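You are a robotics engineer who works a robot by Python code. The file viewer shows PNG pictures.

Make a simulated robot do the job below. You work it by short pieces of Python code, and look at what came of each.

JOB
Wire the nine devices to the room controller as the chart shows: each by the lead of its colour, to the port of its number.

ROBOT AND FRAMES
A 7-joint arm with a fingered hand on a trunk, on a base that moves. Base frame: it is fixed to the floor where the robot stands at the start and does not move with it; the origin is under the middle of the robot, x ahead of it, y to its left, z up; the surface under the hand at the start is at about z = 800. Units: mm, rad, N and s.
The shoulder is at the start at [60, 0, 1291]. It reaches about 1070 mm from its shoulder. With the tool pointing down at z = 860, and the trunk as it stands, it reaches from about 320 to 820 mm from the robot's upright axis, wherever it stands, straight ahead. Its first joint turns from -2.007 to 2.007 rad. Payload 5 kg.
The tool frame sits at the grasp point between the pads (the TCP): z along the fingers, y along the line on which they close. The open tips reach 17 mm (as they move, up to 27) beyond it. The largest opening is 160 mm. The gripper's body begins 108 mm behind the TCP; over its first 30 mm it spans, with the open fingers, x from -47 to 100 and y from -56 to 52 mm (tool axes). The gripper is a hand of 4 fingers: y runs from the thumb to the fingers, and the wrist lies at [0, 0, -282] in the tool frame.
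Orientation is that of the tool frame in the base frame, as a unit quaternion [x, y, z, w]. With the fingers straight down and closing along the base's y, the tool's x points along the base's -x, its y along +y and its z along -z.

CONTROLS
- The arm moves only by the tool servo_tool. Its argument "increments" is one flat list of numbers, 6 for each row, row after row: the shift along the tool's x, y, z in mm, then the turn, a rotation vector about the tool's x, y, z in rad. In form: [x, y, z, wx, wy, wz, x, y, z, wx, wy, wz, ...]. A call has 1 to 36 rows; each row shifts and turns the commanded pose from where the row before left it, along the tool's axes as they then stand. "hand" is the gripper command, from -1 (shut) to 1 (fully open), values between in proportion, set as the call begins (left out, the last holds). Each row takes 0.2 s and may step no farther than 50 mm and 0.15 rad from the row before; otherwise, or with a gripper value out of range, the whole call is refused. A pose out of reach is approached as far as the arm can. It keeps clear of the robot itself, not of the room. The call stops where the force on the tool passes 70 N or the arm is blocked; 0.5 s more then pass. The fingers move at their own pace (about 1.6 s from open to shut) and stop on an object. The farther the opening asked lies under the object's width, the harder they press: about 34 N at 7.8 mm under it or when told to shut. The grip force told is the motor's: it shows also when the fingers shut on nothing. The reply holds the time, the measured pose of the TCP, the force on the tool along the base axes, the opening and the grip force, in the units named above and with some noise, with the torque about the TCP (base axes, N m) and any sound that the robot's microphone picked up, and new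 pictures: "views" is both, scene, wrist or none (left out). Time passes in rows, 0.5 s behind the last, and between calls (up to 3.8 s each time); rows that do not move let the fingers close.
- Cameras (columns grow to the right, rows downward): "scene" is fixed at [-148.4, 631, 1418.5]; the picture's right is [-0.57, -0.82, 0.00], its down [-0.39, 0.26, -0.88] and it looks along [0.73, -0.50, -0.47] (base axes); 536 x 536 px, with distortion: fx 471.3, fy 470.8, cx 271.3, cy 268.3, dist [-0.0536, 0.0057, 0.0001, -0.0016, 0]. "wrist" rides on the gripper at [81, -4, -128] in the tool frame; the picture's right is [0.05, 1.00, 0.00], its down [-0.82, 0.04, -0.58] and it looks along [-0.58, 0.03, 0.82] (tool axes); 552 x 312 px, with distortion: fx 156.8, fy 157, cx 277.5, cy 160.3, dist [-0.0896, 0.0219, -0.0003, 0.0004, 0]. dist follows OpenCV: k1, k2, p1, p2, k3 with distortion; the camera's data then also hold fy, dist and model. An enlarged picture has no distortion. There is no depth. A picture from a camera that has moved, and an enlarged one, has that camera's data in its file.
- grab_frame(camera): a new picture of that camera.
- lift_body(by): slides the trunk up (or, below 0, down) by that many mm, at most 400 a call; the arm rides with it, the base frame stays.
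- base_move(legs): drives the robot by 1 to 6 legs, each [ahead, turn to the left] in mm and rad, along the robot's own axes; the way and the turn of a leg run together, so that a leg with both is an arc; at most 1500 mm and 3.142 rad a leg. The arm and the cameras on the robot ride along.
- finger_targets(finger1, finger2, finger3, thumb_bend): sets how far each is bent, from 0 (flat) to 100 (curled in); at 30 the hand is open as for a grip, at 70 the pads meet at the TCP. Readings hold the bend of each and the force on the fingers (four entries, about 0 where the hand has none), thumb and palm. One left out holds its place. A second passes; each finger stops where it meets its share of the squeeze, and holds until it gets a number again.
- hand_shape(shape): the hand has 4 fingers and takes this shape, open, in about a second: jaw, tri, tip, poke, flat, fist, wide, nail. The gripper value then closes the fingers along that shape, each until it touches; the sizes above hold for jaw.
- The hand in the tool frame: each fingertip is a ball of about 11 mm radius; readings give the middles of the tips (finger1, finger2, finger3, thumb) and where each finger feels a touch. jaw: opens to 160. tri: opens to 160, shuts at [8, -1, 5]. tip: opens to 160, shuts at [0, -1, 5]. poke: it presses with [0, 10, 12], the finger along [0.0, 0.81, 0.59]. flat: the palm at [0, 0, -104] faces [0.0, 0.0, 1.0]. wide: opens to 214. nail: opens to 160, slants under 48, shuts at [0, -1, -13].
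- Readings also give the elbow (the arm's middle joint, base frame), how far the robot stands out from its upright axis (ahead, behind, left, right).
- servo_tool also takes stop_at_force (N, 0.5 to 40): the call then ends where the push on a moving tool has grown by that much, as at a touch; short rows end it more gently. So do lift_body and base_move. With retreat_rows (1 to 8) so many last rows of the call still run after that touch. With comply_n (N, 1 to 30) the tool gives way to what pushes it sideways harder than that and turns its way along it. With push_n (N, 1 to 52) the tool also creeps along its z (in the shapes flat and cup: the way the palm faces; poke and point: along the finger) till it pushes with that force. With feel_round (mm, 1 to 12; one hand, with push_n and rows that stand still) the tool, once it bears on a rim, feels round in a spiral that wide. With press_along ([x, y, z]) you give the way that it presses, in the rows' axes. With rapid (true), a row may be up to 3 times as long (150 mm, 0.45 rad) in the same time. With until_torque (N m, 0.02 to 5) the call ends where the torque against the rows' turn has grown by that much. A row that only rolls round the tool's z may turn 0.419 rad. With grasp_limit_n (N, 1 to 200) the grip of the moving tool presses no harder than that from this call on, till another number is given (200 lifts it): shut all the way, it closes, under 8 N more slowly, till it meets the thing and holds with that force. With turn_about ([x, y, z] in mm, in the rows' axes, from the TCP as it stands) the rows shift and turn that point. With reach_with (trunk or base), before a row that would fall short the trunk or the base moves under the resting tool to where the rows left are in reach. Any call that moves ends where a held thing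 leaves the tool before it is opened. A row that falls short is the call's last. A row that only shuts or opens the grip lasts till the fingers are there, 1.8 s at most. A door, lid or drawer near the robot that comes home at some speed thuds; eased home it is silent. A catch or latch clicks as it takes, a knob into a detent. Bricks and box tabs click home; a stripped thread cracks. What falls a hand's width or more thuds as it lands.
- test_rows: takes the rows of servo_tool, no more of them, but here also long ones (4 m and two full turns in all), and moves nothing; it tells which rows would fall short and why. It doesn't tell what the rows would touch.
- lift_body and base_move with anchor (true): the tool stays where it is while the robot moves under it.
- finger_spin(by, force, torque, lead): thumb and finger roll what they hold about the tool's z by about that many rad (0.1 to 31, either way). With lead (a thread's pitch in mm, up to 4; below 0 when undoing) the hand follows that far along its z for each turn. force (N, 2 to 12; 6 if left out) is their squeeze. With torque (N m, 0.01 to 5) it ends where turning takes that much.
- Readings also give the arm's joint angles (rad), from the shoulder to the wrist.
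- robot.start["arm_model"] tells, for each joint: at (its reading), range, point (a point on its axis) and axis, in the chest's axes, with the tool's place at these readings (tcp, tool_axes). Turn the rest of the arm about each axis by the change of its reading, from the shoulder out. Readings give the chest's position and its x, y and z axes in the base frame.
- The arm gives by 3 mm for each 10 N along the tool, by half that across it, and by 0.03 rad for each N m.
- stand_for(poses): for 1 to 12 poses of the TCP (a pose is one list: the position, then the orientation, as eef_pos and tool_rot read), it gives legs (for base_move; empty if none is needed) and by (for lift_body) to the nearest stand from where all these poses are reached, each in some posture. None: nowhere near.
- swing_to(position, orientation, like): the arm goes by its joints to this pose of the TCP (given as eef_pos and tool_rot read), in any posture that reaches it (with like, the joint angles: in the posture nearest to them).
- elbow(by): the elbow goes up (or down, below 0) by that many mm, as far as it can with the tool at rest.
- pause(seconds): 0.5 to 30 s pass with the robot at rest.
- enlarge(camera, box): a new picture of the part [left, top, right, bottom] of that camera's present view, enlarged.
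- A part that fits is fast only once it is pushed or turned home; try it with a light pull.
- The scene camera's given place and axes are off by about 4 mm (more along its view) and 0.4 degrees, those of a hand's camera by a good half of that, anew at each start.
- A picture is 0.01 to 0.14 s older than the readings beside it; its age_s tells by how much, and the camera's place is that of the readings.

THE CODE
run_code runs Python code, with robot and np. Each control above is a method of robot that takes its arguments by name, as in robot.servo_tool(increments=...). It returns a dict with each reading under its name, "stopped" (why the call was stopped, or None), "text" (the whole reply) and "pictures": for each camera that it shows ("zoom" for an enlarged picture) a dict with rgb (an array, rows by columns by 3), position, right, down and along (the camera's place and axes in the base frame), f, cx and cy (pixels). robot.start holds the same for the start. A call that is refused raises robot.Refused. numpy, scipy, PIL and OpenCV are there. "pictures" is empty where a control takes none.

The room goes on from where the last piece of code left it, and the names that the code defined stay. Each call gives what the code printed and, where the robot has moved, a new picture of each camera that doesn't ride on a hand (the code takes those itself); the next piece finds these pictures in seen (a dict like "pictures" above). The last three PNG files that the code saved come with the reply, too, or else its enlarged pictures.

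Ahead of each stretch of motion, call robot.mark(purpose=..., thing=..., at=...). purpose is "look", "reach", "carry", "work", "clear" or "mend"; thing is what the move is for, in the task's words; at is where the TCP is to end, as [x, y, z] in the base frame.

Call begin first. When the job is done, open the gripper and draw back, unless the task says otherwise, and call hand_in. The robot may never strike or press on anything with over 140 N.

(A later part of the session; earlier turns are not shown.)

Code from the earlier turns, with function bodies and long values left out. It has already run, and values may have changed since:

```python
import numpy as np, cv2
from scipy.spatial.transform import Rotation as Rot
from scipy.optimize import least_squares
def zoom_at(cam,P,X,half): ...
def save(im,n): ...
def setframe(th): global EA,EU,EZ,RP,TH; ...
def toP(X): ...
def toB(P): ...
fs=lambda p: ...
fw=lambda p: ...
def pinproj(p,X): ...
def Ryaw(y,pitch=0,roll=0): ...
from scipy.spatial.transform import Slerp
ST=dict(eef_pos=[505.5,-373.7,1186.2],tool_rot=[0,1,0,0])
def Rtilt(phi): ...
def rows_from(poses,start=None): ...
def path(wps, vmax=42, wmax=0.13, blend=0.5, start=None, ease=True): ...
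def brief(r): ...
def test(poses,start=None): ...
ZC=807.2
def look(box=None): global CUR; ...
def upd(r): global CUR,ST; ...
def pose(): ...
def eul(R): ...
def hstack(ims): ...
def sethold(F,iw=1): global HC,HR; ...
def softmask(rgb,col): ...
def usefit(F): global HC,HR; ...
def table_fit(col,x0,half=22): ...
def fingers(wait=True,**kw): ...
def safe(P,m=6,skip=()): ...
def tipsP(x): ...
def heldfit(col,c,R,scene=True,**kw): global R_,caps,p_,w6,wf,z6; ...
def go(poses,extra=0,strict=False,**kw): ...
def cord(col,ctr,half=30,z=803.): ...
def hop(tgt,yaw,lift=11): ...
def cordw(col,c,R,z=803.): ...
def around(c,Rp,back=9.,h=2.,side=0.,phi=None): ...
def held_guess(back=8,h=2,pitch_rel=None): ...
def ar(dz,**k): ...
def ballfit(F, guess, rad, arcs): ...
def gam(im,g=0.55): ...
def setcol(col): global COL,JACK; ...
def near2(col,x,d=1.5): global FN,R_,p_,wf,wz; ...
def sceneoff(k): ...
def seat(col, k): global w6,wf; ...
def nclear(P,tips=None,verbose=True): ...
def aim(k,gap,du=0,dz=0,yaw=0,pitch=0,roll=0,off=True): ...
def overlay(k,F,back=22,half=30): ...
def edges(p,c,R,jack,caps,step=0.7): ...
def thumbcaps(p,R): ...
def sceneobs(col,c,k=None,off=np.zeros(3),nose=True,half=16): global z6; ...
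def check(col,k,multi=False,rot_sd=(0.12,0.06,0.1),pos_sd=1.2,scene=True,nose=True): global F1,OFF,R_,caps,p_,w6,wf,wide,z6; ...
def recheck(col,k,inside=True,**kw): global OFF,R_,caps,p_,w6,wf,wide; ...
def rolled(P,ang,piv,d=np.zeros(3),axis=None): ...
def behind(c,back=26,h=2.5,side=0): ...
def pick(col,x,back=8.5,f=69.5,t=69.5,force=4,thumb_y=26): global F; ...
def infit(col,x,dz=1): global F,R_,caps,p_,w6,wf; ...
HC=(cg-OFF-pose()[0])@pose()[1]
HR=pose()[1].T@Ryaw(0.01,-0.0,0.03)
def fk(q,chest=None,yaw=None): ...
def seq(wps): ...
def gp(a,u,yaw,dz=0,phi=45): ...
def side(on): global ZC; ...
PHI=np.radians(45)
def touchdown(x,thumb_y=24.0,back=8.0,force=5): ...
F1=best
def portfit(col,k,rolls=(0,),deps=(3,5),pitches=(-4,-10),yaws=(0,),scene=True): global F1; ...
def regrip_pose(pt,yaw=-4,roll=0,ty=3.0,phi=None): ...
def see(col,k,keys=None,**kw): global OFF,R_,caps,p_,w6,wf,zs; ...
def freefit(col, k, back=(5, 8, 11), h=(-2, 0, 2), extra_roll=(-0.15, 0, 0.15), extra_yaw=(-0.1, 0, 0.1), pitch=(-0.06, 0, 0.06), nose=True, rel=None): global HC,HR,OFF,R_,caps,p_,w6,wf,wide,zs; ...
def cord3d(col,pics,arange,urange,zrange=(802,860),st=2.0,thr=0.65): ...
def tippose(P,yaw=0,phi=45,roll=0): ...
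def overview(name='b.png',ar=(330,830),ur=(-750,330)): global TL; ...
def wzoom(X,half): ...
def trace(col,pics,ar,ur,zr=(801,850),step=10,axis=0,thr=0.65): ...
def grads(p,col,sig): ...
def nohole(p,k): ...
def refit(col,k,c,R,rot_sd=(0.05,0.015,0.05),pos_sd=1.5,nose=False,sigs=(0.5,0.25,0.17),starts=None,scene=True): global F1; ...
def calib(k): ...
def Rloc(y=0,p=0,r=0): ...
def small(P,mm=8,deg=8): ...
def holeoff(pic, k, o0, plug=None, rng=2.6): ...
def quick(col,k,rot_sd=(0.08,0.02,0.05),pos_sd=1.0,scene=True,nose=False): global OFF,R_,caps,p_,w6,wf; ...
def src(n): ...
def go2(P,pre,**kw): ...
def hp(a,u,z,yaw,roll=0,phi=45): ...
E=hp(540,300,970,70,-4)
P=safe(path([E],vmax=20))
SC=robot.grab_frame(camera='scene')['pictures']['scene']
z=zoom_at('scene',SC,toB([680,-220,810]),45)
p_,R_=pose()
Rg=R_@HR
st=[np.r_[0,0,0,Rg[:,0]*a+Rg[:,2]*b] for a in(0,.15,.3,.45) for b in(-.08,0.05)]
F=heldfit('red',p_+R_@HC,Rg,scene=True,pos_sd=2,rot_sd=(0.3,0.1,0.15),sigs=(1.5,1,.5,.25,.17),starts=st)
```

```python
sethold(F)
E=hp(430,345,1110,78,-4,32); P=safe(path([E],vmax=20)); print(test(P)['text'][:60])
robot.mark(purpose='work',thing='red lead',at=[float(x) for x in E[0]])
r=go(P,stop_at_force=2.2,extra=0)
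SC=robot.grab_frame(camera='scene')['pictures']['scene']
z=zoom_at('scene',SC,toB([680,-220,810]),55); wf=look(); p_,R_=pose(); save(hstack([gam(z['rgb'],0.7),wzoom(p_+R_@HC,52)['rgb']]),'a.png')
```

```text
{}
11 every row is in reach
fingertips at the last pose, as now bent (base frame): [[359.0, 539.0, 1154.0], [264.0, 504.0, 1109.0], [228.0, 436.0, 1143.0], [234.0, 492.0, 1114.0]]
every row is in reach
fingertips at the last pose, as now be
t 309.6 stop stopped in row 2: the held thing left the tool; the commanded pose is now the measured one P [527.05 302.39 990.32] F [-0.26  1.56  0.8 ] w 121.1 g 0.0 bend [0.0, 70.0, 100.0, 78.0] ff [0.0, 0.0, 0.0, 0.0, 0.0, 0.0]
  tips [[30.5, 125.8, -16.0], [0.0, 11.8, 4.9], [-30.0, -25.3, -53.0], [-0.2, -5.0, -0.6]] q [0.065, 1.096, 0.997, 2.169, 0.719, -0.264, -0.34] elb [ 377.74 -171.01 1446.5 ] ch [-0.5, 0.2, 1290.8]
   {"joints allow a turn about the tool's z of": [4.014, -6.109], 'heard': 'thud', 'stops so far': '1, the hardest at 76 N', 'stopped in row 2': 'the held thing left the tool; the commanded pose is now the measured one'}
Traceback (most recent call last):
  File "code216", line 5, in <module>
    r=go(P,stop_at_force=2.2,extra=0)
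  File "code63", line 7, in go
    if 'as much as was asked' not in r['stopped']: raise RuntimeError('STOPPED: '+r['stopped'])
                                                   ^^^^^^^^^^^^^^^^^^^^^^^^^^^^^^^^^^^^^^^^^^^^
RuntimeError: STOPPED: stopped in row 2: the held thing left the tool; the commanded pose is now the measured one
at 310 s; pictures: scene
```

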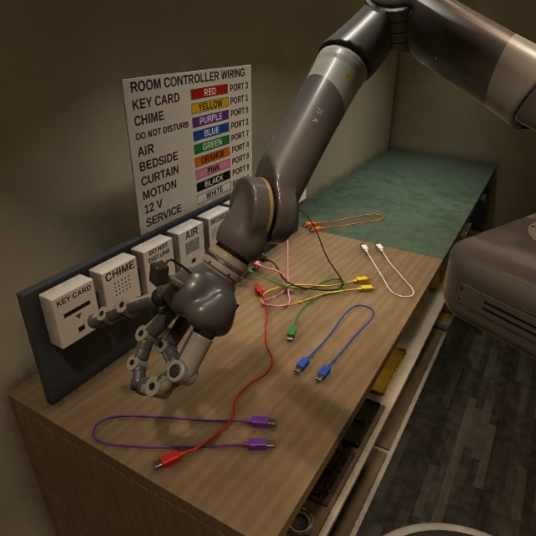

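```python
SC=robot.grab_frame(camera='scene')['pictures']['scene']
overview(ar=(330,830),ur=(-750,360))
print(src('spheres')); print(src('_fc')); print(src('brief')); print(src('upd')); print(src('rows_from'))
wf=look(); p_,R_=pose()
save(hstack([zoom_at('scene',SC,p_,44)['rgb'],wzoom(p_,60)['rgb']]),'a.png')
```

```text
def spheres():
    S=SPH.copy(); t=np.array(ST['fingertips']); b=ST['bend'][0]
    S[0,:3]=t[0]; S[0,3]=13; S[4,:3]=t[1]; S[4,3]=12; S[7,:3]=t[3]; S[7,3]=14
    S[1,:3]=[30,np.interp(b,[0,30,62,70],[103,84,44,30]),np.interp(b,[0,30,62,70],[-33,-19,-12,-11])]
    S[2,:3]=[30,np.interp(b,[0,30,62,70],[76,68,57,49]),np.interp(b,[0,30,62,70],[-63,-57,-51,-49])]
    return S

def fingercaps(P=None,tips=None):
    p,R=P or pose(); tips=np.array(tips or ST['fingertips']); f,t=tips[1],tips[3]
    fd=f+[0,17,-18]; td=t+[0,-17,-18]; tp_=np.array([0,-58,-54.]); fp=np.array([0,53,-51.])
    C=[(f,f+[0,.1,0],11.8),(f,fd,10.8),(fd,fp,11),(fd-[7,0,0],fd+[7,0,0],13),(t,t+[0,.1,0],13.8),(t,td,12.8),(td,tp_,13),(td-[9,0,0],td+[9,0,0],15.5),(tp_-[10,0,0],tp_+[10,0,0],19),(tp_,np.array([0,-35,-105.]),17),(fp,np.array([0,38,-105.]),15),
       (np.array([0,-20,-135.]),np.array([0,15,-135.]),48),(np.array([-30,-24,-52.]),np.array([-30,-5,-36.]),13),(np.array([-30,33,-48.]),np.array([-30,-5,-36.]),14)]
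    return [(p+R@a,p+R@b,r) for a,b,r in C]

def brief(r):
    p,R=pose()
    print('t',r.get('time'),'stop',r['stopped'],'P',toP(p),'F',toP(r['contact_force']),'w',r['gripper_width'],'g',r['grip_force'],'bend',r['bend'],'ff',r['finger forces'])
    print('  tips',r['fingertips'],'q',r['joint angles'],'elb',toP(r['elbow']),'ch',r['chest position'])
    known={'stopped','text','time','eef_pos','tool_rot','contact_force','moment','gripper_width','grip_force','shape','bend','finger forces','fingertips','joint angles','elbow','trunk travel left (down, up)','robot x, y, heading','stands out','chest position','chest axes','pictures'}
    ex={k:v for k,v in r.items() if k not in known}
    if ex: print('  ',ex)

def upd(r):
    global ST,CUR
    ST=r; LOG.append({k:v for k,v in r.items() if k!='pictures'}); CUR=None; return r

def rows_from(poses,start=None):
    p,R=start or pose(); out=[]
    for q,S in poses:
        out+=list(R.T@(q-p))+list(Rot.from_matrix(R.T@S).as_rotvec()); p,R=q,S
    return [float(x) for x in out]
at 310 s; pictures: b.png, a.png
```

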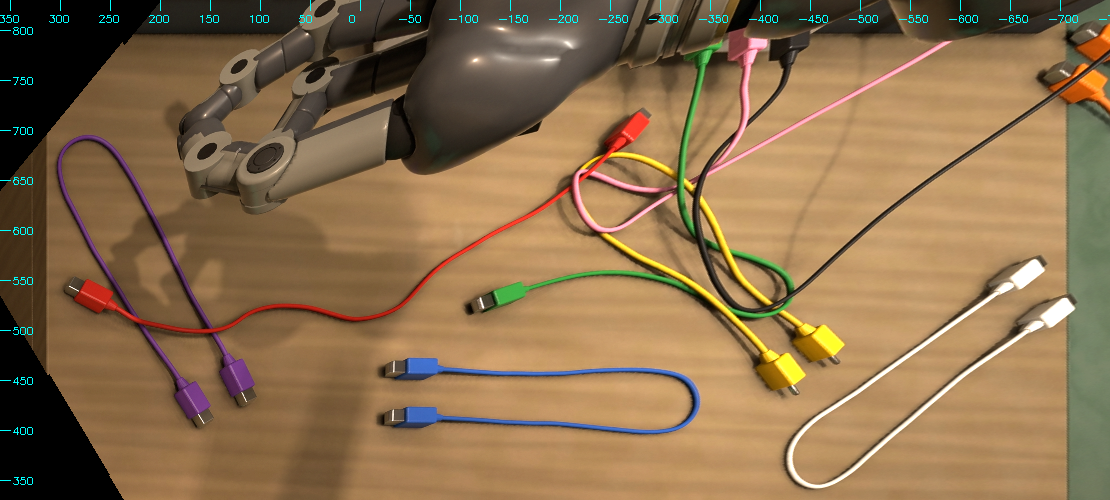

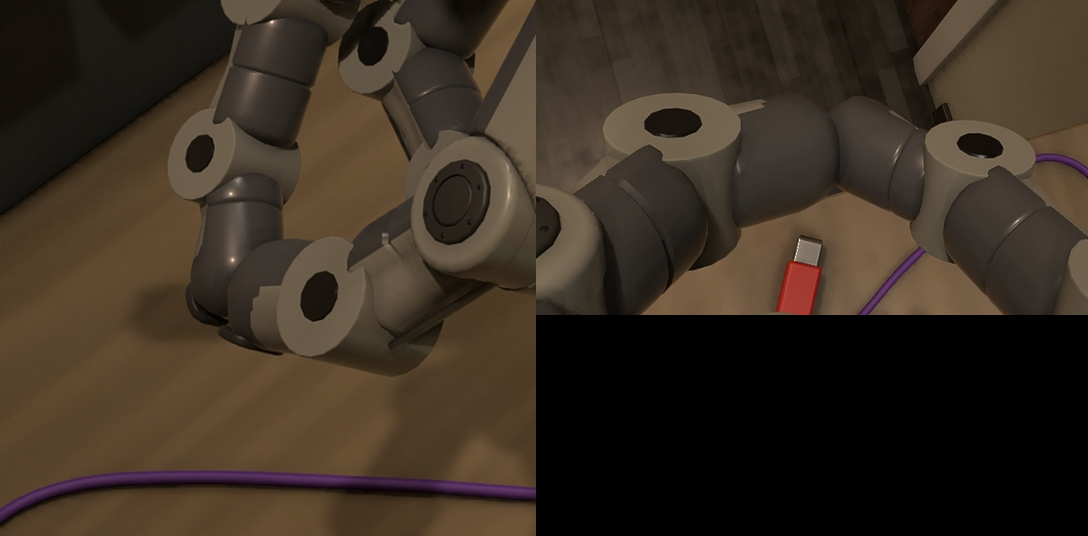

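```python
setcol('red'); x,im=table_fit('red',[535,265,np.radians(64)]); print(x,np.degrees(x[2]))
E=hp(x[0]-8*np.cos(x[2]),x[1]-8*np.sin(x[2]),880,np.degrees(x[2]),-7,45)
robot.mark(purpose='mend',thing='red lead',at=[float(v) for v in E[0]])
r=upd(robot.hand_shape(shape='nail')); brief(r)
P=safe(path([E],vmax=16)); r=go(P,hand=-0.68,extra=2)
SC=robot.grab_frame(camera='scene')['pictures']['scene']; wf=look(); p_,R_=pose()
save(hstack([zoom_at('scene',SC,p_,44)['rgb'],wzoom(p_,70)['rgb']]),'a.png')
```

```text
red [531.03 270.04   1.09] n [494] rms 0.08
[531.03 270.04   1.09] 62.65985091596487
t 310.5 stop None P [526.75 302.21 990.53] F [ 0.15 -0.85  0.3 ] w 159.6 g 0.0 bend [1.0, 31.0, 9.0, 32.0] ff [0.1, 0.0, 0.1, 0.1, 0.0, 0.1]
  tips [[30.5, 124.8, -15.0], [-0.3, 88.7, 7.3], [-30.7, 115.9, -8.3], [-0.6, -83.8, 8.3]] q [0.066, 1.096, 0.997, 2.169, 0.719, -0.264, -0.34] elb [ 379.11 -170.44 1449.7 ] ch [-0.9, -0.0, 1290.8]
   {'stops so far': '1, the hardest at 76 N'}
{}
t 313.2 stop None P [524.35 259.66 883.16] F [ 0.21  0.68 -0.3 ] w 28.0 g 1.7 bend [1.0, 69.0, 2.0, 53.0] ff [0.0, 0.0, 0.0, 0.0, 0.0, 0.0]
  tips [[30.5, 124.8, -15.0], [0.2, 23.1, -11.9], [-30.2, 124.5, -15.1], [0.0, -27.0, -14.6]] q [0.209, 1.499, 0.956, 2.183, 0.476, -0.628, -0.258] elb [ 380.19 -239.04 1292.5 ] ch [-0.4, -0.2, 1288.7]
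   {'mean force': [0.14, 0.04, -0.12], "joints allow a turn about the tool's z of": [1.396, -5.934], 'stops so far': '1, the hardest at 76 N'}
at 313 s; pictures: scene, a.png
```

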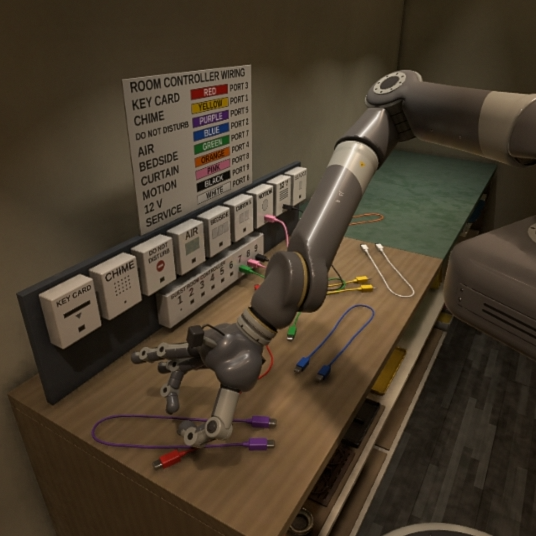

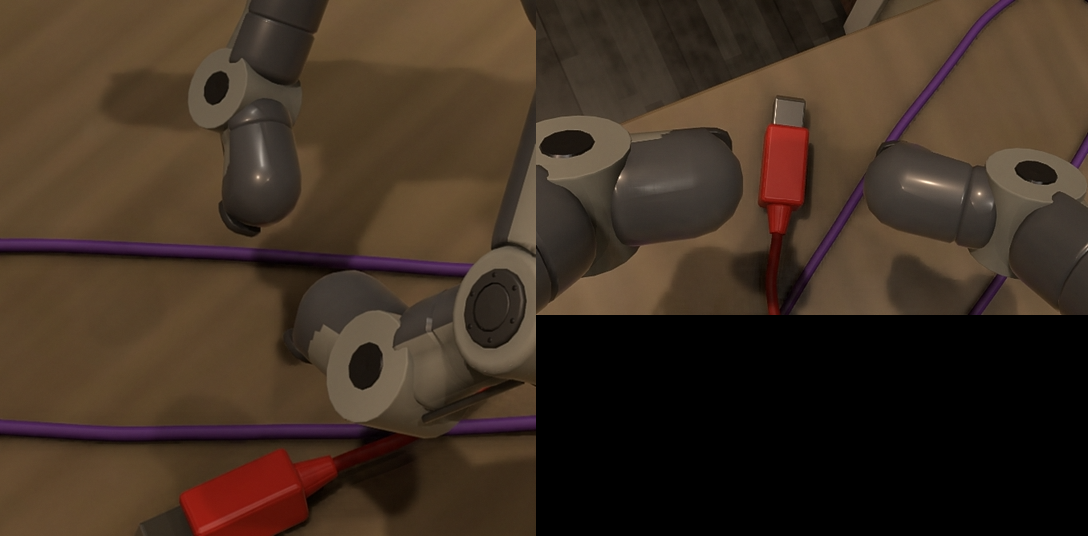

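```python
r=fingers(finger1=0,finger2=64,finger3=100,thumb_bend=63.5)
E=gp(*x,dz=14); P=safe(path([E],vmax=16)); r=go(P)
x=near2('red',x)
```

```text
t 316.1 stop None P [524.33 259.66 883.15] F [-0.35 -0.28 -0.5 ] w 141.7 g 0.0 bend [1.0, 64.0, 81.0, 63.0] ff [0.0, 0.0, 0.0, 0.0, 0.0, 0.1]
  tips [[30.0, 125.9, -16.0], [-0.8, 22.1, 6.4], [-29.4, -16.3, -6.3], [-0.7, -27.3, 3.9]] q [0.209, 1.499, 0.956, 2.183, 0.476, -0.628, -0.258] elb [ 380.19 -239.04 1292.5 ] ch [-0.4, -0.2, 1288.7]
   {'mean force': [0.13, -0.04, -0.27], 'stops so far': '1, the hardest at 76 N'}
{'table': (13.6, 'thtip', 4)}
t 317.6 stop None P [526.19 259.16 833.29] F [-0.04 -0.09  0.2 ] w 141.8 g 0.0 bend [1.0, 64.0, 92.0, 63.0] ff [0.0, 0.0, 0.1, 0.0, 0.0, 0.0]
  tips [[30.0, 125.9, -16.0], [-0.8, 22.1, 6.4], [-29.6, -26.2, -33.7], [-0.7, -27.3, 3.9]] q [0.201, 1.581, 0.894, 2.054, 0.424, -0.452, -0.291] elb [ 379.27 -233.96 1257.9 ] ch [-0.4, -0.2, 1288.7]
   {"joints allow a turn about the tool's z of": [1.396, -6.109], 'stops so far': '1, the hardest at 76 N'}
red [531.01 270.9    1.04] 807.7855264410636 [193] [0.8] tips in plug frame: finger [ -7.46 -23.67  20.55] thumb [-11.72  25.59  22.08]
at 318 s; pictures: scene, a.png
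```

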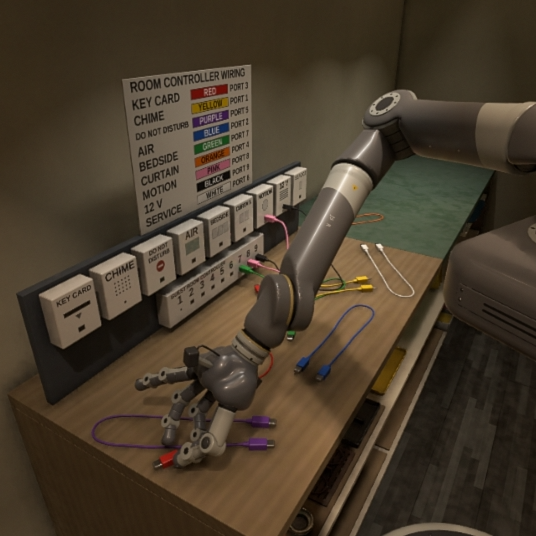

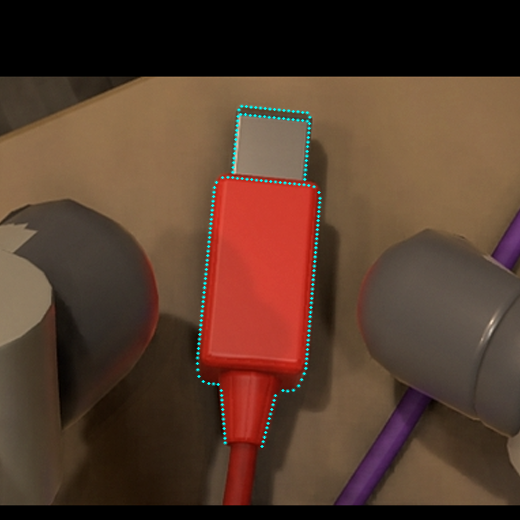

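```python
def rect(pic,x,L=40,Wd=30,z=803.,res_=0.2):
    s=np.arange(L,-L,-res_); y=np.arange(Wd,-Wd,-res_); S,Y=np.meshgrid(s,y,indexing='ij'); c,sn=np.cos(x[2]),np.sin(x[2])
    X=toB(np.c_[(x[0]+S*c-Y*sn).ravel(),(x[1]+S*sn+Y*c).ravel(),np.full(S.size,z)]); uv=pinproj(pic,X).astype(np.float32)
    return cv2.remap(pic['rgb'],uv[:,0].reshape(S.shape),uv[:,1].reshape(S.shape),cv2.INTER_LINEAR),s,y
def cordline(col,pic,x,L=25,Wd=14,z=803.,showit=None):
    x=np.array(x,float)
    for it in range(2):
        im,s,y=rect(pic,x,L,Wd,z); m=softmask(cv2.GaussianBlur(im,(0,0),1.0),col)>0.5; pts=[]
        for i in range(0,len(s),3):
            j=np.nonzero(m[i])[0]
            if len(j)>8 and 2.5<(j[-1]-j[0])*0.2<7: pts.append((s[i],(y[j[0]]+y[j[-1]])/2,(j[-1]-j[0])*0.2))
        pts=np.array(pts); assert len(pts)>8,'no cord'
        k=least_squares(lambda v:v[0]+v[1]*pts[:,0]-pts[:,1],[0,0],loss='soft_l1',f_scale=0.3).x
        x=np.array([x[0]-k[0]*np.sin(x[2]),x[1]+k[0]*np.cos(x[2]),x[2]+np.arctan(k[1])])
    print('cord',col,x,'yaw',round(np.degrees(x[2]),1),'n',len(pts),'s',pts[:,0].min(),pts[:,0].max(),'width',np.median(pts[:,2]).round(1))
    if showit: save(rect(pic,x,L+15,Wd+15,z)[0],showit)
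    return x
SC=robot.grab_frame(camera='scene')['pictures']['scene']; wf=look()
wz=fw(wzoom(toB([550,250,803]),110)); save(rect(wz,x,70,60)[0],'b.png')
c1=cordline('purple',wz,[548,242,0.48],L=20)
c2=cordline('purple',fs(zoom_at('scene',SC,toB([600,268,803]),44)),[600,268,0.48],L=25,showit='a.png')
c3=cordline('purple',wz,[600,268,0.48],L=20)
c=toB([x[0],x[1],803]); print((toB([*c1[:2],803])-c)@Ryaw(x[2]))
```

```text
cord purple [546.35 245.17   0.54] yaw 31.2 n 36 s -19.59999999999986 1.400000000000066 width 4.0
cord purple [596.48 274.77   0.47] yaw 26.9 n 84 s -24.799999999999827 25.0 width 5.0
cord purple [596.43 274.86   0.46] yaw 26.6 n 67 s -19.59999999999986 20.0 width 4.0
[-14.47 -26.23   0.  ]
at 318 s; pictures: b.png, a.png
```

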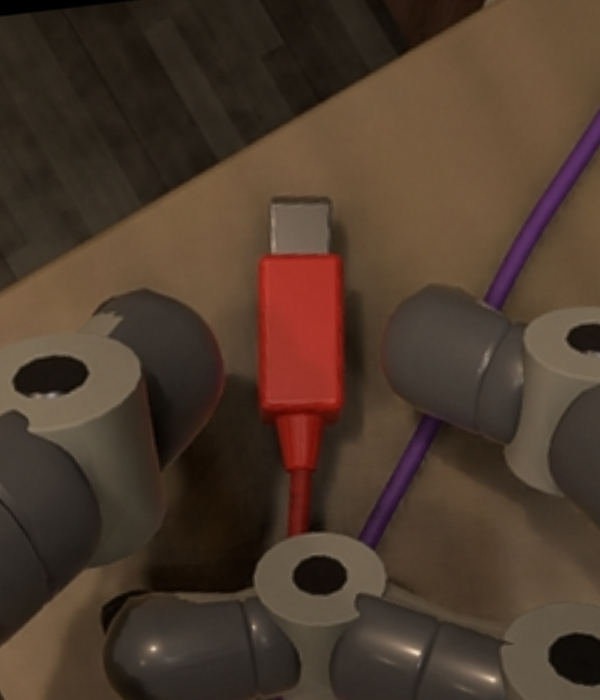

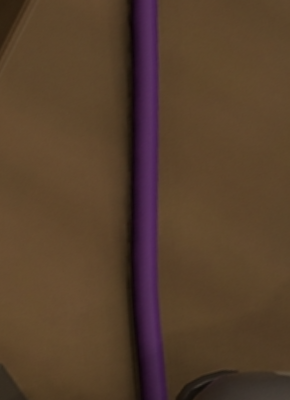

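```python
robot.mark(purpose='reach',thing='red plug',at=[float(v) for v in toB([x[0],x[1],ZC+6])])
F=pick('red',x,back=5.5,thumb_y=27)
```

```text
t 319.5 stop stopped in row 7: the force on the tool changed by as much as was asked; the commanded pose now lies on the row's line, as far along as the tool got P [526.35 262.4  819.32] F [-0.44 -0.46  2.1 ] w 141.3 g 0.8 bend [1.0, 64.0, 100.0, 64.0] ff [0.0, 0.0, 0.0, 0.1, 2.0, 0.0]
  tips [[30.0, 125.9, -16.0], [-0.8, 22.1, 6.4], [-30.1, -24.7, -51.8], [0.3, -25.1, 3.6]] q [0.201, 1.637, 0.899, 2.044, 0.424, -0.524, -0.25] elb [ 378.74 -234.15 1239.5 ] ch [-0.5, -0.3, 1288.7]
   {'touch': [None, None, None, [-8.3, -29.0, 18.2]], "joints allow a turn about the tool's z of": [1.047, -6.109], 'stops so far': '1, the hardest at 76 N', 'stopped in row 7': "the force on the tool changed by as much as was asked; the commanded pose now lies on the row's line, as far along as the tool got"}
t 320.7 stop None P [526.16 262.78 819.2 ] F [ 0.37 -0.39  3.2 ] w 131.5 g 9.7 bend [1.0, 66.0, 100.0, 70.0] ff [0.0, 8.2, 0.0, 0.0, 11.4, 0.0]
  tips [[30.0, 125.9, -16.0], [0.1, 17.8, 8.0], [-30.1, -24.7, -51.8], [0.8, -16.7, 5.7]] q [0.201, 1.635, 0.901, 2.042, 0.426, -0.52, -0.25] elb [ 377.6  -233.28 1239.1 ] ch [-0.5, -0.4, 1288.7]
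   {'mean force': [-0.28, -0.27, 2.73], 'touch': [None, [-0.3, 9.4, 7.6], None, [-0.8, -9.7, 10.8]], 'stops so far': '1, the hardest at 76 N'}
plug [531.5  271.1  808.62] ypr [63.93  1.41  0.94] [142] [0.81]
tips in plug frame: finger [ -5.61 -16.93   5.01] thumb [-4.15 17.58  6.81]
at 321 s; pictures: scene, a.png
```

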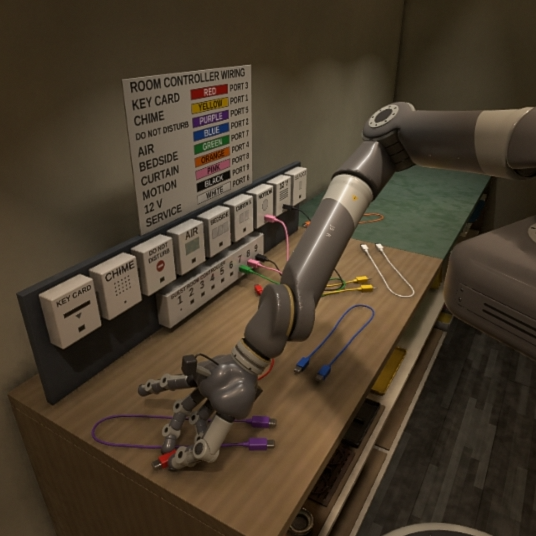

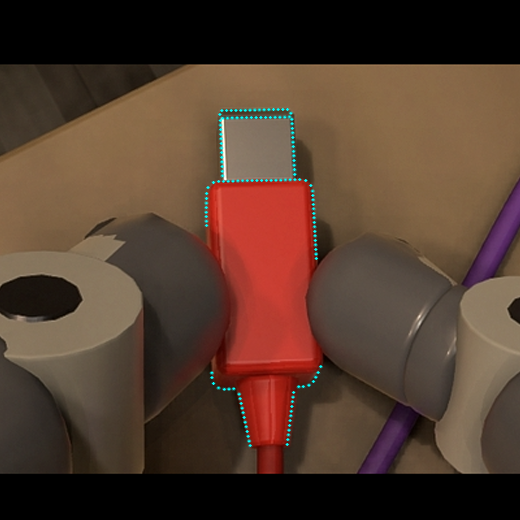

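```python
cd=cordline('purple',fw(wzoom(toB([596,275,803]),70)),c3,L=20)
def onto(cd,lift=14,press=3.0,vmax=18,dyaw=0):
    p0,R0=pose(); Rp=R0@HR; y0=np.radians(eul(Rp)[0]); dy=(cd[2]+dyaw-y0+np.pi)%(2*np.pi)-np.pi
    Rz=Rot.from_rotvec([0,0,dy]).as_matrix(); R1=Rz@R0
    f,t=np.array(ST['fingertips'][1]),np.array(ST['fingertips'][3]); m=((f+t)/2-HC)@HR; pt=HC+HR[:,0]*m[0]   # pinch station on the plug's axis
    p1=toB([cd[0],cd[1],0])-R1@pt; p1[2]=p0[2]; Rm=Slerp([0,1],Rot.from_matrix([R0,R1]))
    P=path([(p0+EZ*lift+(p1-p0)*0.05,Rm(0.05).as_matrix()),(p1+EZ*(lift+2)-(p1-p0)*0.05,Rm(0.95).as_matrix()),(p1+EZ*7,R1)],vmax=vmax,wmax=0.13)
    return P+[(p1+EZ*z_,R1) for z_ in np.linspace(4,-press,4)]
P=safe(onto(cd)); print(len(P))
robot.mark(purpose='work',thing='red plug',at=[float(v) for v in P[-1][0]])
r=go(P)
wf=look(); p_,R_=pose(); SC=robot.grab_frame(camera='scene')['pictures']['scene']
Rg=R_@HR; st=[np.r_[0,0,dz,Rg[:,0]*a] for a in(-.1,0,.1) for dz in(0,2,4)]
F=heldfit('red',p_+R_@HC,Rg,scene=True,pos_sd=2.5,rot_sd=(0.15,0.1,0.15),sigs=(1.5,1,.5,.25,.17),starts=st)
```

```text
cord purple [596.14 275.43   0.46] yaw 26.6 n 67 s -19.59999999999986 20.0 width 4.0
{'table': (-2.5, 'f2tip', 11)}
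12
t 323.3 stop None P [589.9  275.87 819.64] F [-2.36  1.55  6.6 ] w 132.3 g 12.2 bend [1.0, 66.0, 100.0, 70.0] ff [0.0, 8.4, 0.0, 0.0, 15.2, 0.0]
  tips [[30.0, 125.9, -16.0], [0.3, 16.6, 8.0], [-30.1, -24.7, -51.8], [0.5, -17.6, 6.0]] q [0.091, 1.943, 1.114, 1.965, 0.599, -1.332, 0.291] elb [ 376.59 -177.21 1131.7 ] ch [-1.0, -0.4, 1288.1]
   {'touch': [None, [0.5, 9.1, 7.6], None, [-3.7, -13.8, 12.9]], "joints allow a turn about the tool's z of": [0.0, -6.109], 'stops so far': '1, the hardest at 76 N'}
plug [598.91 280.68 809.55] ypr [26.09  0.91 -0.89] off [-0.6   1.04  0.84] [125, 144] [0.62, 0.75]
tips in plug frame: finger [ -5.61 -16.14   5.  ] thumb [-4.6  18.01  7.49]
at 324 s; pictures: scene, a.png
```

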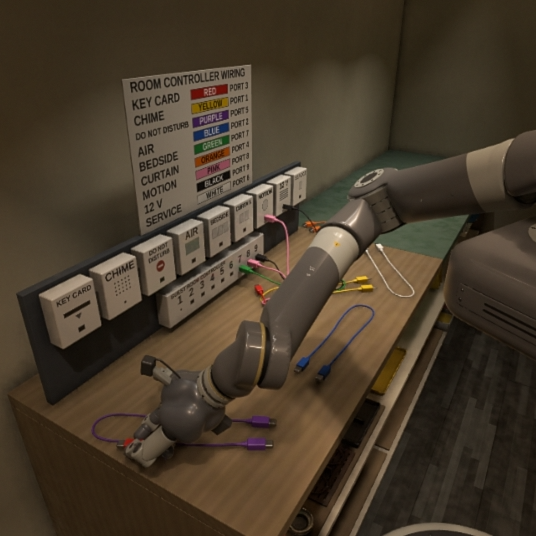

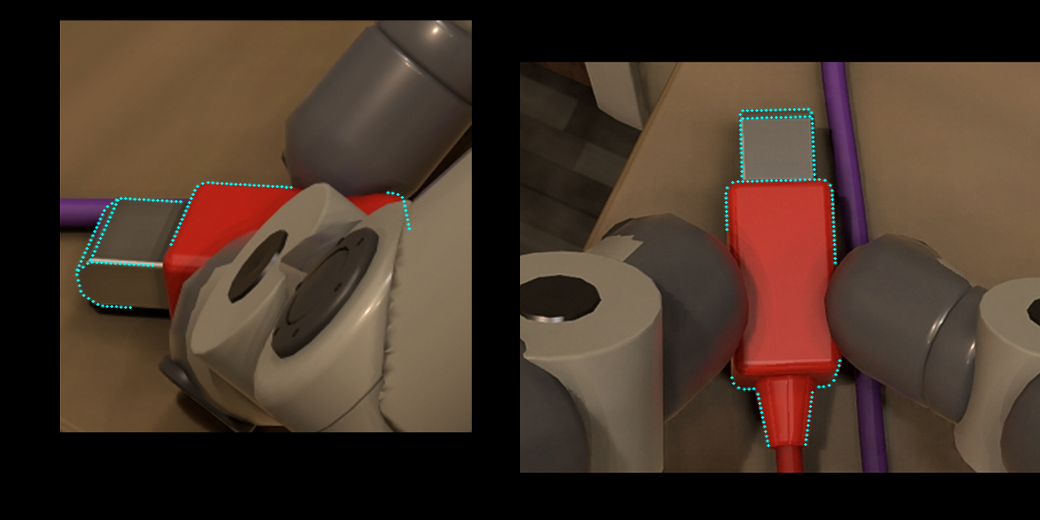

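```python
sethold(F); cP=toP(F['c']); xx=[cP[0],cP[1],np.radians(eul(F['R'])[0])]
wz=fw(wzoom(F['c'],75)); im,s,y=rect(wz,xx,60,30); save(im,'b.png')
m=softmask(cv2.GaussianBlur(im,(0,0),1.0),'purple')>0.5
for i in range(0,len(s),25):
    j=np.nonzero(m[i])[0]
    if len(j)>4: print(round(s[i]),y[j[0]].round(1),y[j[-1]].round(1))
print(toP(P[-1][0]),toP(p_),eul(P[-1][1]@HR))
```

```text
50 -9.8 -13.8
45 -9.4 -13.4
40 -9.2 -13.2
35 -9.6 -13.4
30 -10.0 -13.8
25 -10.2 -14.4
20 -10.8 -14.8
15 -11.4 -15.2
10 -11.8 -15.6
-15 -12.6 -16.4
-20 -12.8 -16.6
-25 -13.0 -16.8
-30 -13.2 -17.0
-35 -13.4 -17.2
-40 -13.6 -17.4
-45 -13.6 -17.6
[591.21 274.24 816.2 ] [589.9  275.87 819.64] [26.05  1.39 -1.17]
at 324 s; pictures: b.png
```

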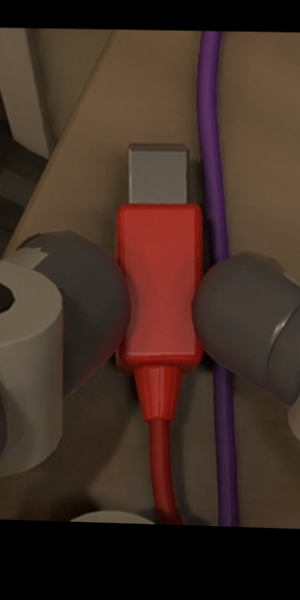

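```python
p0,R0=pose(); Rp=R0@HR; c=p0+R0@HC
cdp=toB([cP[0],cP[1],803])+Ryaw(xx[2])@[-5,-14.4,0]; d=Rp[:,1]*((cdp-(c-Rp[:,0]*5))@Rp[:,1]); d[2]=0; print(toP(d))
pre=P[-1][0]-p0   # commanded minus measured
Q=[(p0+EZ*8,R0),(p0+EZ*10+d*0.6,R0),(p0+EZ*9+d,R0),(p0+EZ*7+d,R0),(p0+EZ*5+d,R0),(p0+EZ*3+d,R0),(p0+EZ*0.5+d,R0),(p0-EZ*2+d,R0),(p0-EZ*4+d,R0)]
rows=rows_from(Q,start=(p0+pre*[0.4,0.4,1],R0)); r=upd(robot.servo_tool(increments=rows)); brief(r); print(toP(Q[-1][0]))
wf=look(); p_,R_=pose(); SC=robot.grab_frame(camera='scene')['pictures']['scene']
Rg=R_@HR; st=[np.r_[0,0,dz,Rg[:,0]*a] for a in(-.1,0,.1) for dz in(0,2,4)]
F=heldfit('red',p_+R_@HC,Rg,scene=True,pos_sd=2.5,rot_sd=(0.15,0.1,0.15),sigs=(1.5,1,.5,.25,.17),starts=st)
```

```text
[  5.77 -11.77   0.  ]
t 325.5 stop None P [596.92 264.75 818.6 ] F [1.01 0.96 7.9 ] w 132.4 g 10.3 bend [1.0, 66.0, 100.0, 70.0] ff [0.1, 7.3, 0.1, 0.0, 13.5, 0.0]
  tips [[30.0, 125.9, -16.0], [0.3, 16.6, 8.0], [-30.1, -24.7, -51.8], [0.5, -17.6, 6.0]] q [0.117, 1.93, 1.107, 1.963, 0.588, -1.299, 0.272] elb [ 376.08 -185.81 1135.4 ] ch [-1.0, -0.7, 1289.0]
   {'touch': [None, [-0.6, 9.6, 8.1], None, [-2.9, -13.1, 12.1]], "joints allow a turn about the tool's z of": [0.0, -6.109], 'stops so far': '1, the hardest at 76 N'}
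[595.67 264.1  815.64]
plug [607.41 269.2  811.73] ypr [24.9  -3.13 -0.42] off [0.25 0.11 1.01] [144, 147] [0.67, 0.79]
tips in plug frame: finger [ -5.88 -16.54   2.42] thumb [-5.47 17.65  4.55]
at 326 s; pictures: scene, a.png
```

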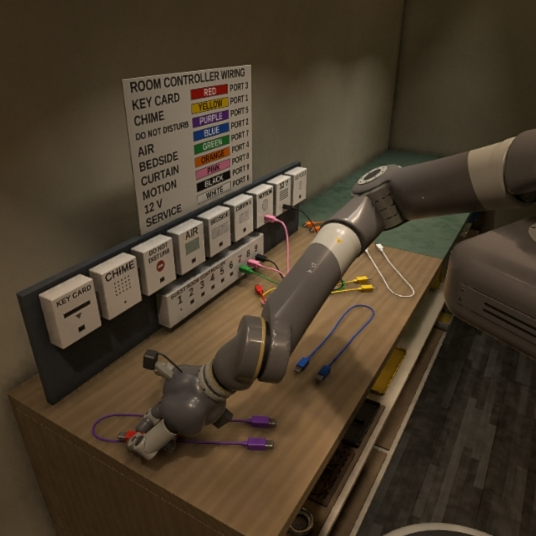

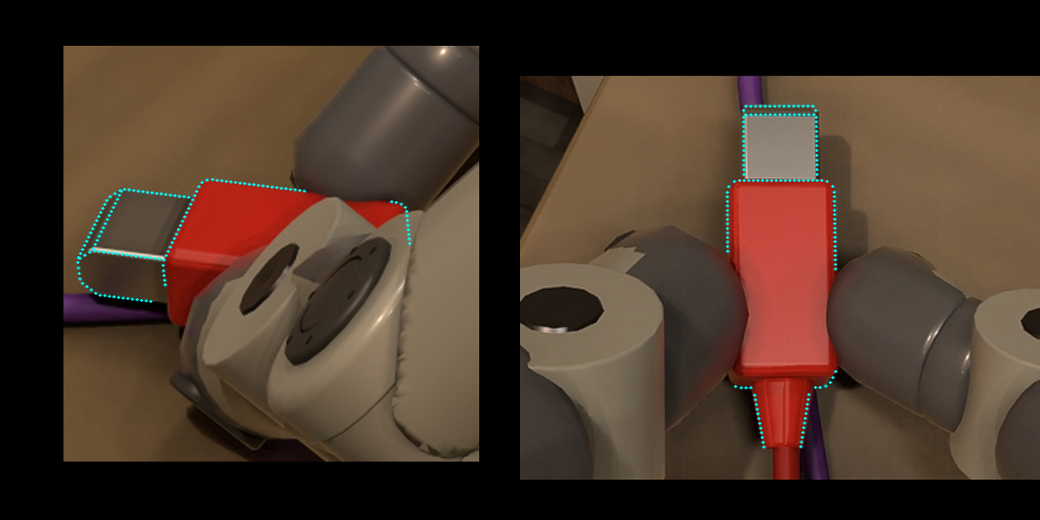

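```python
sethold(F)
def hf(sd=2.0,scene=True,rolls=(-.1,0,.15),dzs=(0,),yaws=(0,.15)):
    global F,p_,R_,SC
    look(); p_,R_=pose(); SC=robot.grab_frame(camera='scene')['pictures']['scene']; Rg=R_@HR
    f,t=np.array(ST['fingertips'][1]),np.array(ST['fingertips'][3]); hc=HC.copy(); hc[1]=(f[1]+t[1])/2+0.5
    st=[np.r_[0,0,dz,a,0,b] for a in rolls for dz in dzs for b in yaws]
    F=heldfit(COL,p_+R_@hc,Rg,scene=scene,pos_sd=sd,rot_sd=(0.15,0.1,0.15),sigs=(1.5,1,.5,.25,.17),starts=st); sethold(F)
    print('rel to hand',eul(Ryaw(0)@Rtilt(PHI)@HR))
r=fingers(finger2=90,thumb_bend=78,wait=False); hf()
```

```text
t 327.2 stop None P [596.53 265.31 818.84] F [-0.84  1.28  8.9 ] w 125.3 g 24.1 bend [1.0, 64.0, 100.0, 69.0] ff [0.1, 28.3, 0.0, 0.0, 19.5, 0.0]
  tips [[30.0, 125.9, -16.0], [-0.1, 22.0, 8.0], [-30.1, -24.7, -51.8], [0.1, -9.2, 0.9]] q [0.113, 1.932, 1.105, 1.963, 0.588, -1.304, 0.274] elb [ 373.79 -187.39 1136.9 ] ch [-1.3, -0.6, 1289.0]
   {'mean force': [-1.25, 1.65, 7.82], 'touch': [None, [-1.9, 17.5, 9.7], None, [-1.0, -1.5, 5.1]], 'stops so far': '1, the hardest at 76 N'}
plug [606.73 264.96 812.74] ypr [35.41 -5.    8.75] off [ 0.5  -0.04 -0.59] [142, 142] [0.64, 0.66]
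tips in plug frame: finger [ -7.3  -16.56   2.92] thumb [-4.47 15.31  3.1 ]
rel to hand [13.32 -4.53  8.61]
at 327 s; pictures: scene, a.png
```

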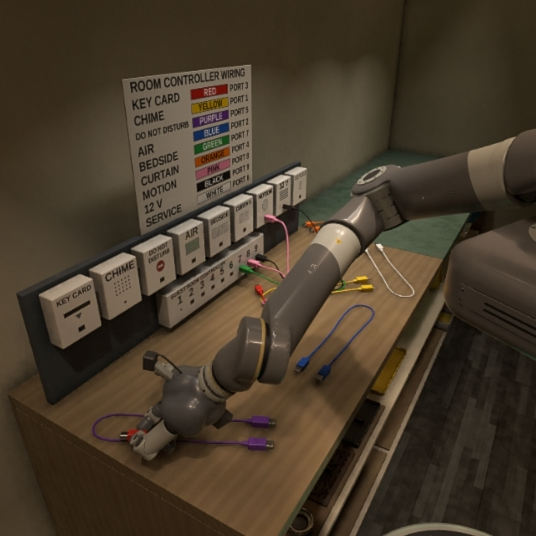

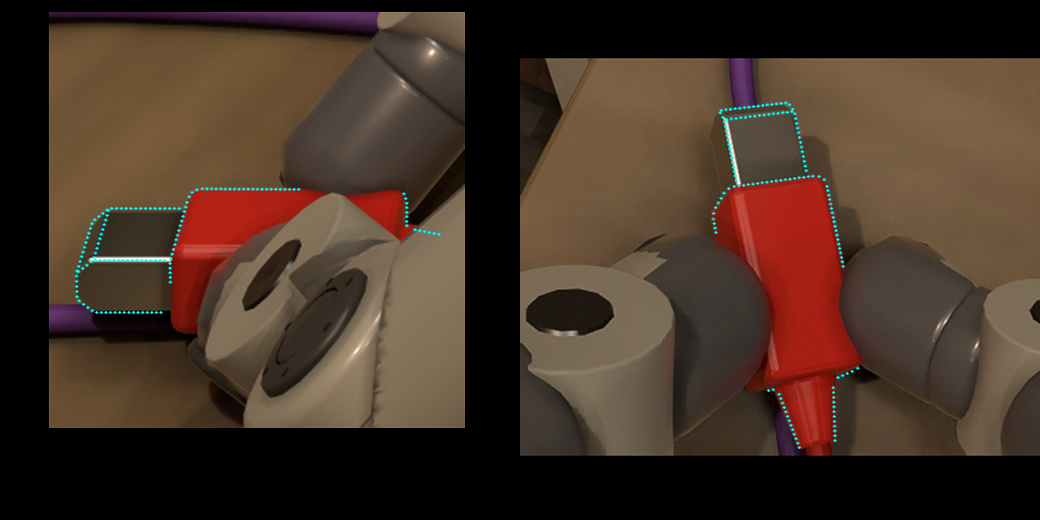

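```python
p0,R0=pose(); E1=hp(570,305,920,62,-4,50); E=hp(550,440,980,72,-4,52)
Rm=Slerp([0,1],Rot.from_matrix([R0,E1[1]]))
P=safe(path([(p0+EZ*25,Rm(0.05).as_matrix()),E1],vmax=24)); P2=safe(path([E],start=E1,vmax=25,ease=False)); print(test(P+P2)['text'][:40])
robot.mark(purpose='work',thing='red lead',at=[float(v) for v in E[0]])
go2(P,EZ*2.5)
r=go(path([E],vmax=25,ease=False),stop_at_force=2.2)
SC=robot.grab_frame(camera='scene')['pictures']['scene']
z=zoom_at('scene',SC,toB([680,-200,810]),60); wf=look(); p_,R_=pose(); save(hstack([gam(z['rgb'],0.7),wzoom(p_+R_@HC,52)['rgb']]),'a.png')
```

```text
{'table': (11.6, 'f2tip', 0)}
{}
14 every row is in reach
fingertips at the last pose, as now bent (base frame): [[434.0, 651.0, 1021.0], [334.0, 638.0, 976.0], [294.0, 567.0, 987.0], [302.0, 629.0, 978.0]]
every row is in reach
fingertips at the 
t 329.5 stop None P [568.53 300.55 922.39] F [ 0.54 -0.03 -1.1 ] w 125.2 g 15.9 bend [1.0, 63.0, 100.0, 69.0] ff [0.0, 16.2, 0.1, 0.1, 16.2, 0.1]
  tips [[30.0, 125.9, -16.0], [0.2, 22.4, 9.2], [-30.1, -24.7, -51.8], [0.1, -9.2, 0.9]] q [0.159, 1.491, 1.042, 2.066, 0.548, -0.497, -0.307] elb [ 391.57 -218.64 1298.8 ] ch [0.4, 0.9, 1289.2]
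   {'touch': [None, [-0.5, 14.8, 6.2], None, [-0.1, -1.3, 4.8]], "joints allow a turn about the tool's z of": [1.571, -6.283], 'stops so far': '1, the hardest at 76 N'}
t 336.1 stop None P [549.25 437.47 981.63] F [ 0.09 -0.04  0.  ] w 124.3 g 16.2 bend [1.0, 63.0, 100.0, 69.0] ff [0.0, 16.3, 0.1, 0.0, 16.3, 0.1]
  tips [[30.0, 125.9, -16.0], [0.1, 23.3, 8.8], [-30.1, -24.7, -51.8], [0.1, -9.2, 0.9]] q [-0.124, 1.381, 1.103, 1.944, 0.681, -0.405, -0.34] elb [ 429.18 -115.98 1344.8 ] ch [0.5, -0.1, 1289.2]
   {'touch': [None, [0.1, 16.1, 5.2], None, [0.6, -0.5, 4.2]], "joints allow a turn about the tool's z of": [2.269, -5.934], 'stops so far': '1, the hardest at 76 N'}
at 336 s; pictures: scene, a.png
```

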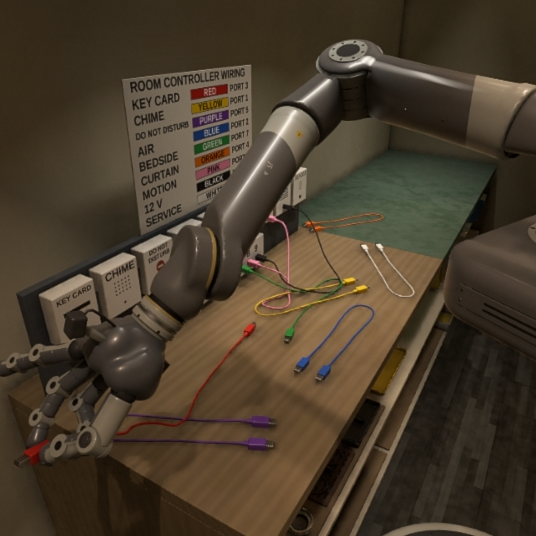

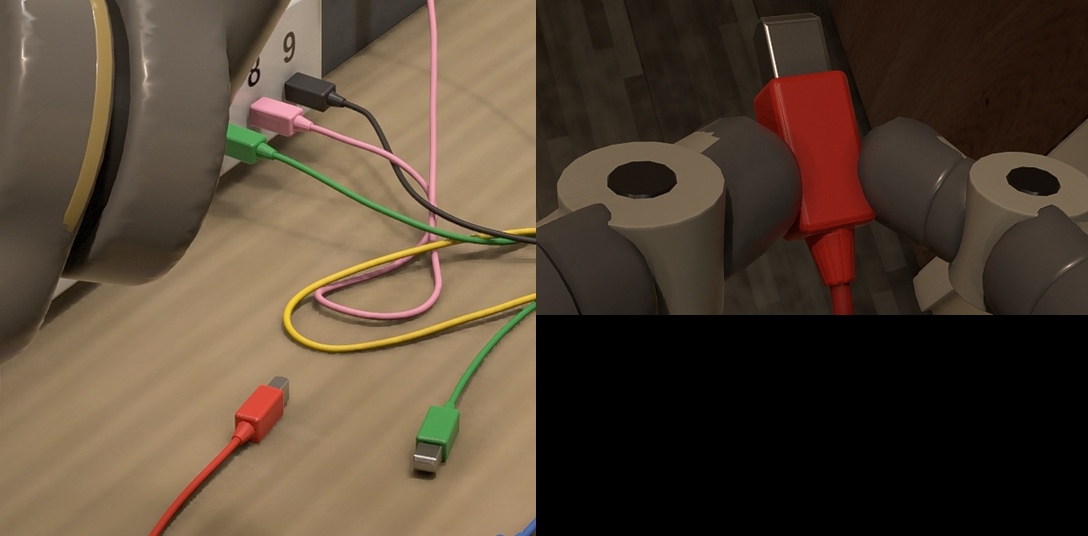

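```python
hf(scene=False,sd=1.0,rolls=(0,),yaws=(0,))
A=aim('KEY',6); p0,R0=pose(); Rm=Slerp([0,1],Rot.from_matrix([R0,A[1]]))
P=safe(path([(A[0]-EA*75+EU*25+EZ*8,Rm(0.85).as_matrix()),(A[0]-EA*18,A[1]),A],vmax=34,wmax=0.14),m=5); print(len(P),test(P)['text'][:40])
robot.mark(purpose='carry',thing='red plug to KEY CARD',at=[float(v) for v in A[0]])
r=go(P); SC=robot.grab_frame(camera='scene')['pictures']['scene']
recheck('red','KEY',inside=False)
```

```text
plug [557.   444.87 977.71] ypr [ 86.7  -11.4    4.83] off [0. 0. 0.] [146] [0.79]
tips in plug frame: finger [ -6.98 -17.11   3.13] thumb [-4.07 16.2   2.32]
rel to hand [13.9  -5.43 10.62]
{'dev': (25.3, 'thtip', 13)}
14 every row is in reach
fingertips at the last pose, as now bent (base frame): [[591.0, 400.0, 1009.0], [567.0, 490.0, 951.0], [495.0, 529.0, 966.0], [556.0, 522.0, 950.0]]
14 every row is in reach
fingertips at the 
t 339.3 stop None P [719.73 225.23 953.17] F [-0.09  0.04 -0.2 ] w 124.2 g 16.3 bend [1.0, 63.0, 100.0, 69.0] ff [0.1, 16.3, 0.0, 0.0, 16.2, 0.0]
  tips [[30.0, 125.9, -16.0], [0.1, 23.3, 8.8], [-30.1, -24.7, -51.8], [0.1, -9.2, 0.9]] q [-0.328, 1.482, 1.157, 1.545, 1.491, -1.745, 0.714] elb [ 441.12  -36.16 1311.  ] ch [0.5, -0.4, 1290.7]
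   {'touch': [None, [0.1, 15.9, 6.1], None, [0.2, 0.7, 4.9]], "joints allow a turn about the tool's z of": [2.269, -3.665], 'stops so far': '1, the hardest at 76 N'}
holes [('KEY', np.float64(1.09)), ('CHIME', np.float64(0.97))] off [ 0.93  0.37 -0.81] res [ 0.   -0.04 -0.    0.03]
predicted [-7.55 -0.25  1.82] [ 0.39  0.24 -0.01]
ypr [ 0.62 -0.8   0.06] [146, 0] [0.8, 0] tip [-7.46 -0.06  2.63]
tips in plug frame: finger [ -7.08 -17.16   2.98] thumb [-4.06 16.14  2.07]
at 339 s; pictures: scene, a.png
```

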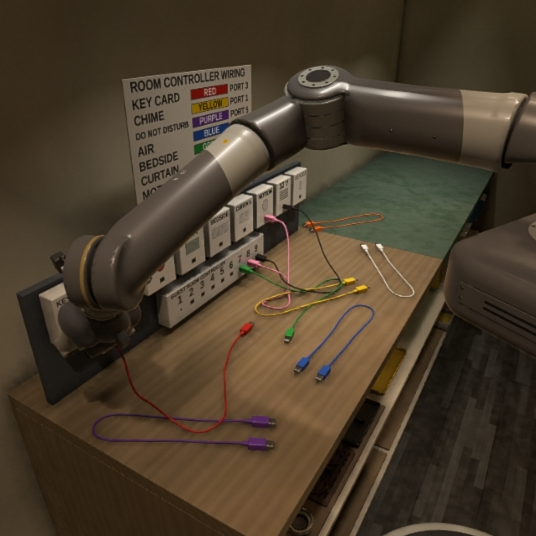

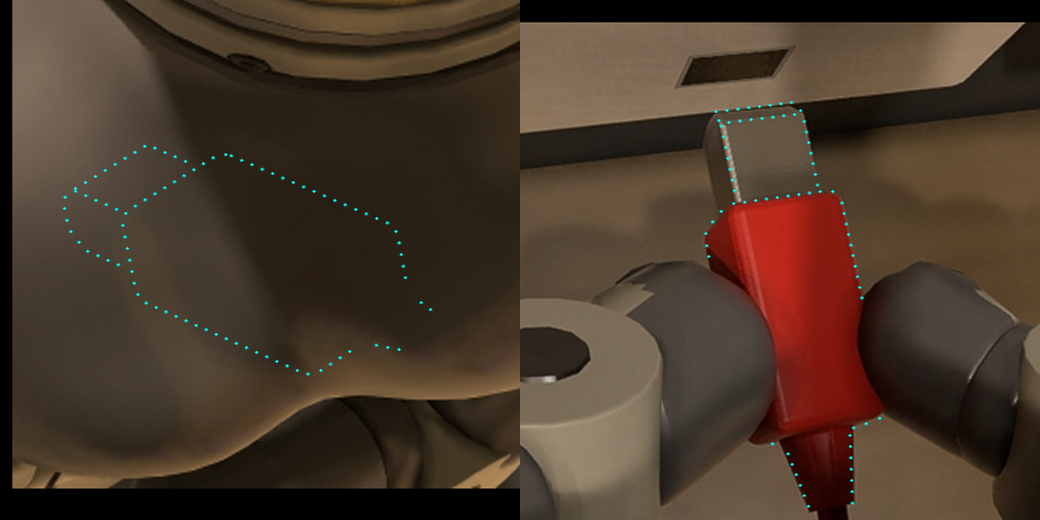

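```python
HC0,HR0=HC.copy(),HR.copy(); usefit(F1); HC=(HC+HC0)/2; HR=Slerp([0,1],Rot.from_matrix([HR0,HR]))(0.5).as_matrix()
P=small([aim('KEY',g) for g in(5,3,1,-1,-3,-5,-7)]); safe(P,m=2)
robot.mark(purpose='work',thing='red plug into KEY CARD',at=[float(v) for v in aim('KEY',-12.8)[0]])
r=go(P,stop_at_force=4)
print(quick('red','KEY',scene=False))
```

```text
{'dev': (11.9, 'thtip', 6)}
t 341.3 stop stopped in row 7: the force on the tool changed by as much as was asked; the commanded pose now lies on the row's line, as far along as the tool got P [729.82 226.54 951.11] F [-1.67  0.68  0.7 ] w 123.6 g 16.9 bend [1.0, 63.0, 100.0, 69.0] ff [0.0, 16.6, 0.1, 0.1, 17.0, 0.0]
  tips [[30.0, 125.9, -16.0], [0.1, 23.3, 8.8], [-30.1, -24.7, -51.8], [0.4, -9.5, 0.0]] q [-0.342, 1.487, 1.152, 1.501, 1.487, -1.728, 0.691] elb [ 443.12  -27.71 1306.1 ] ch [0.3, -0.2, 1290.7]
   {'touch': [None, [0.6, 16.1, 6.0], None, [0.2, 0.2, 4.2]], "joints allow a turn about the tool's z of": [2.269, -3.665], 'stops so far': '1, the hardest at 76 N', 'stopped in row 7': "the force on the tool changed by as much as was asked; the commanded pose now lies on the row's line, as far along as the tool got"}
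hole edges 2.6 off [ 1.  1. -1.]
ypr [ 0.17 -0.32  0.94] [110] [0.9] tip [ 2.3   0.23 -0.  ]
tips in plug frame: finger [ -6.87 -16.37   3.52] thumb [-4.05 17.47  2.89]
[ 2.3   0.23 -0.  ]
at 341 s; pictures: scene, a.png, h.png
```

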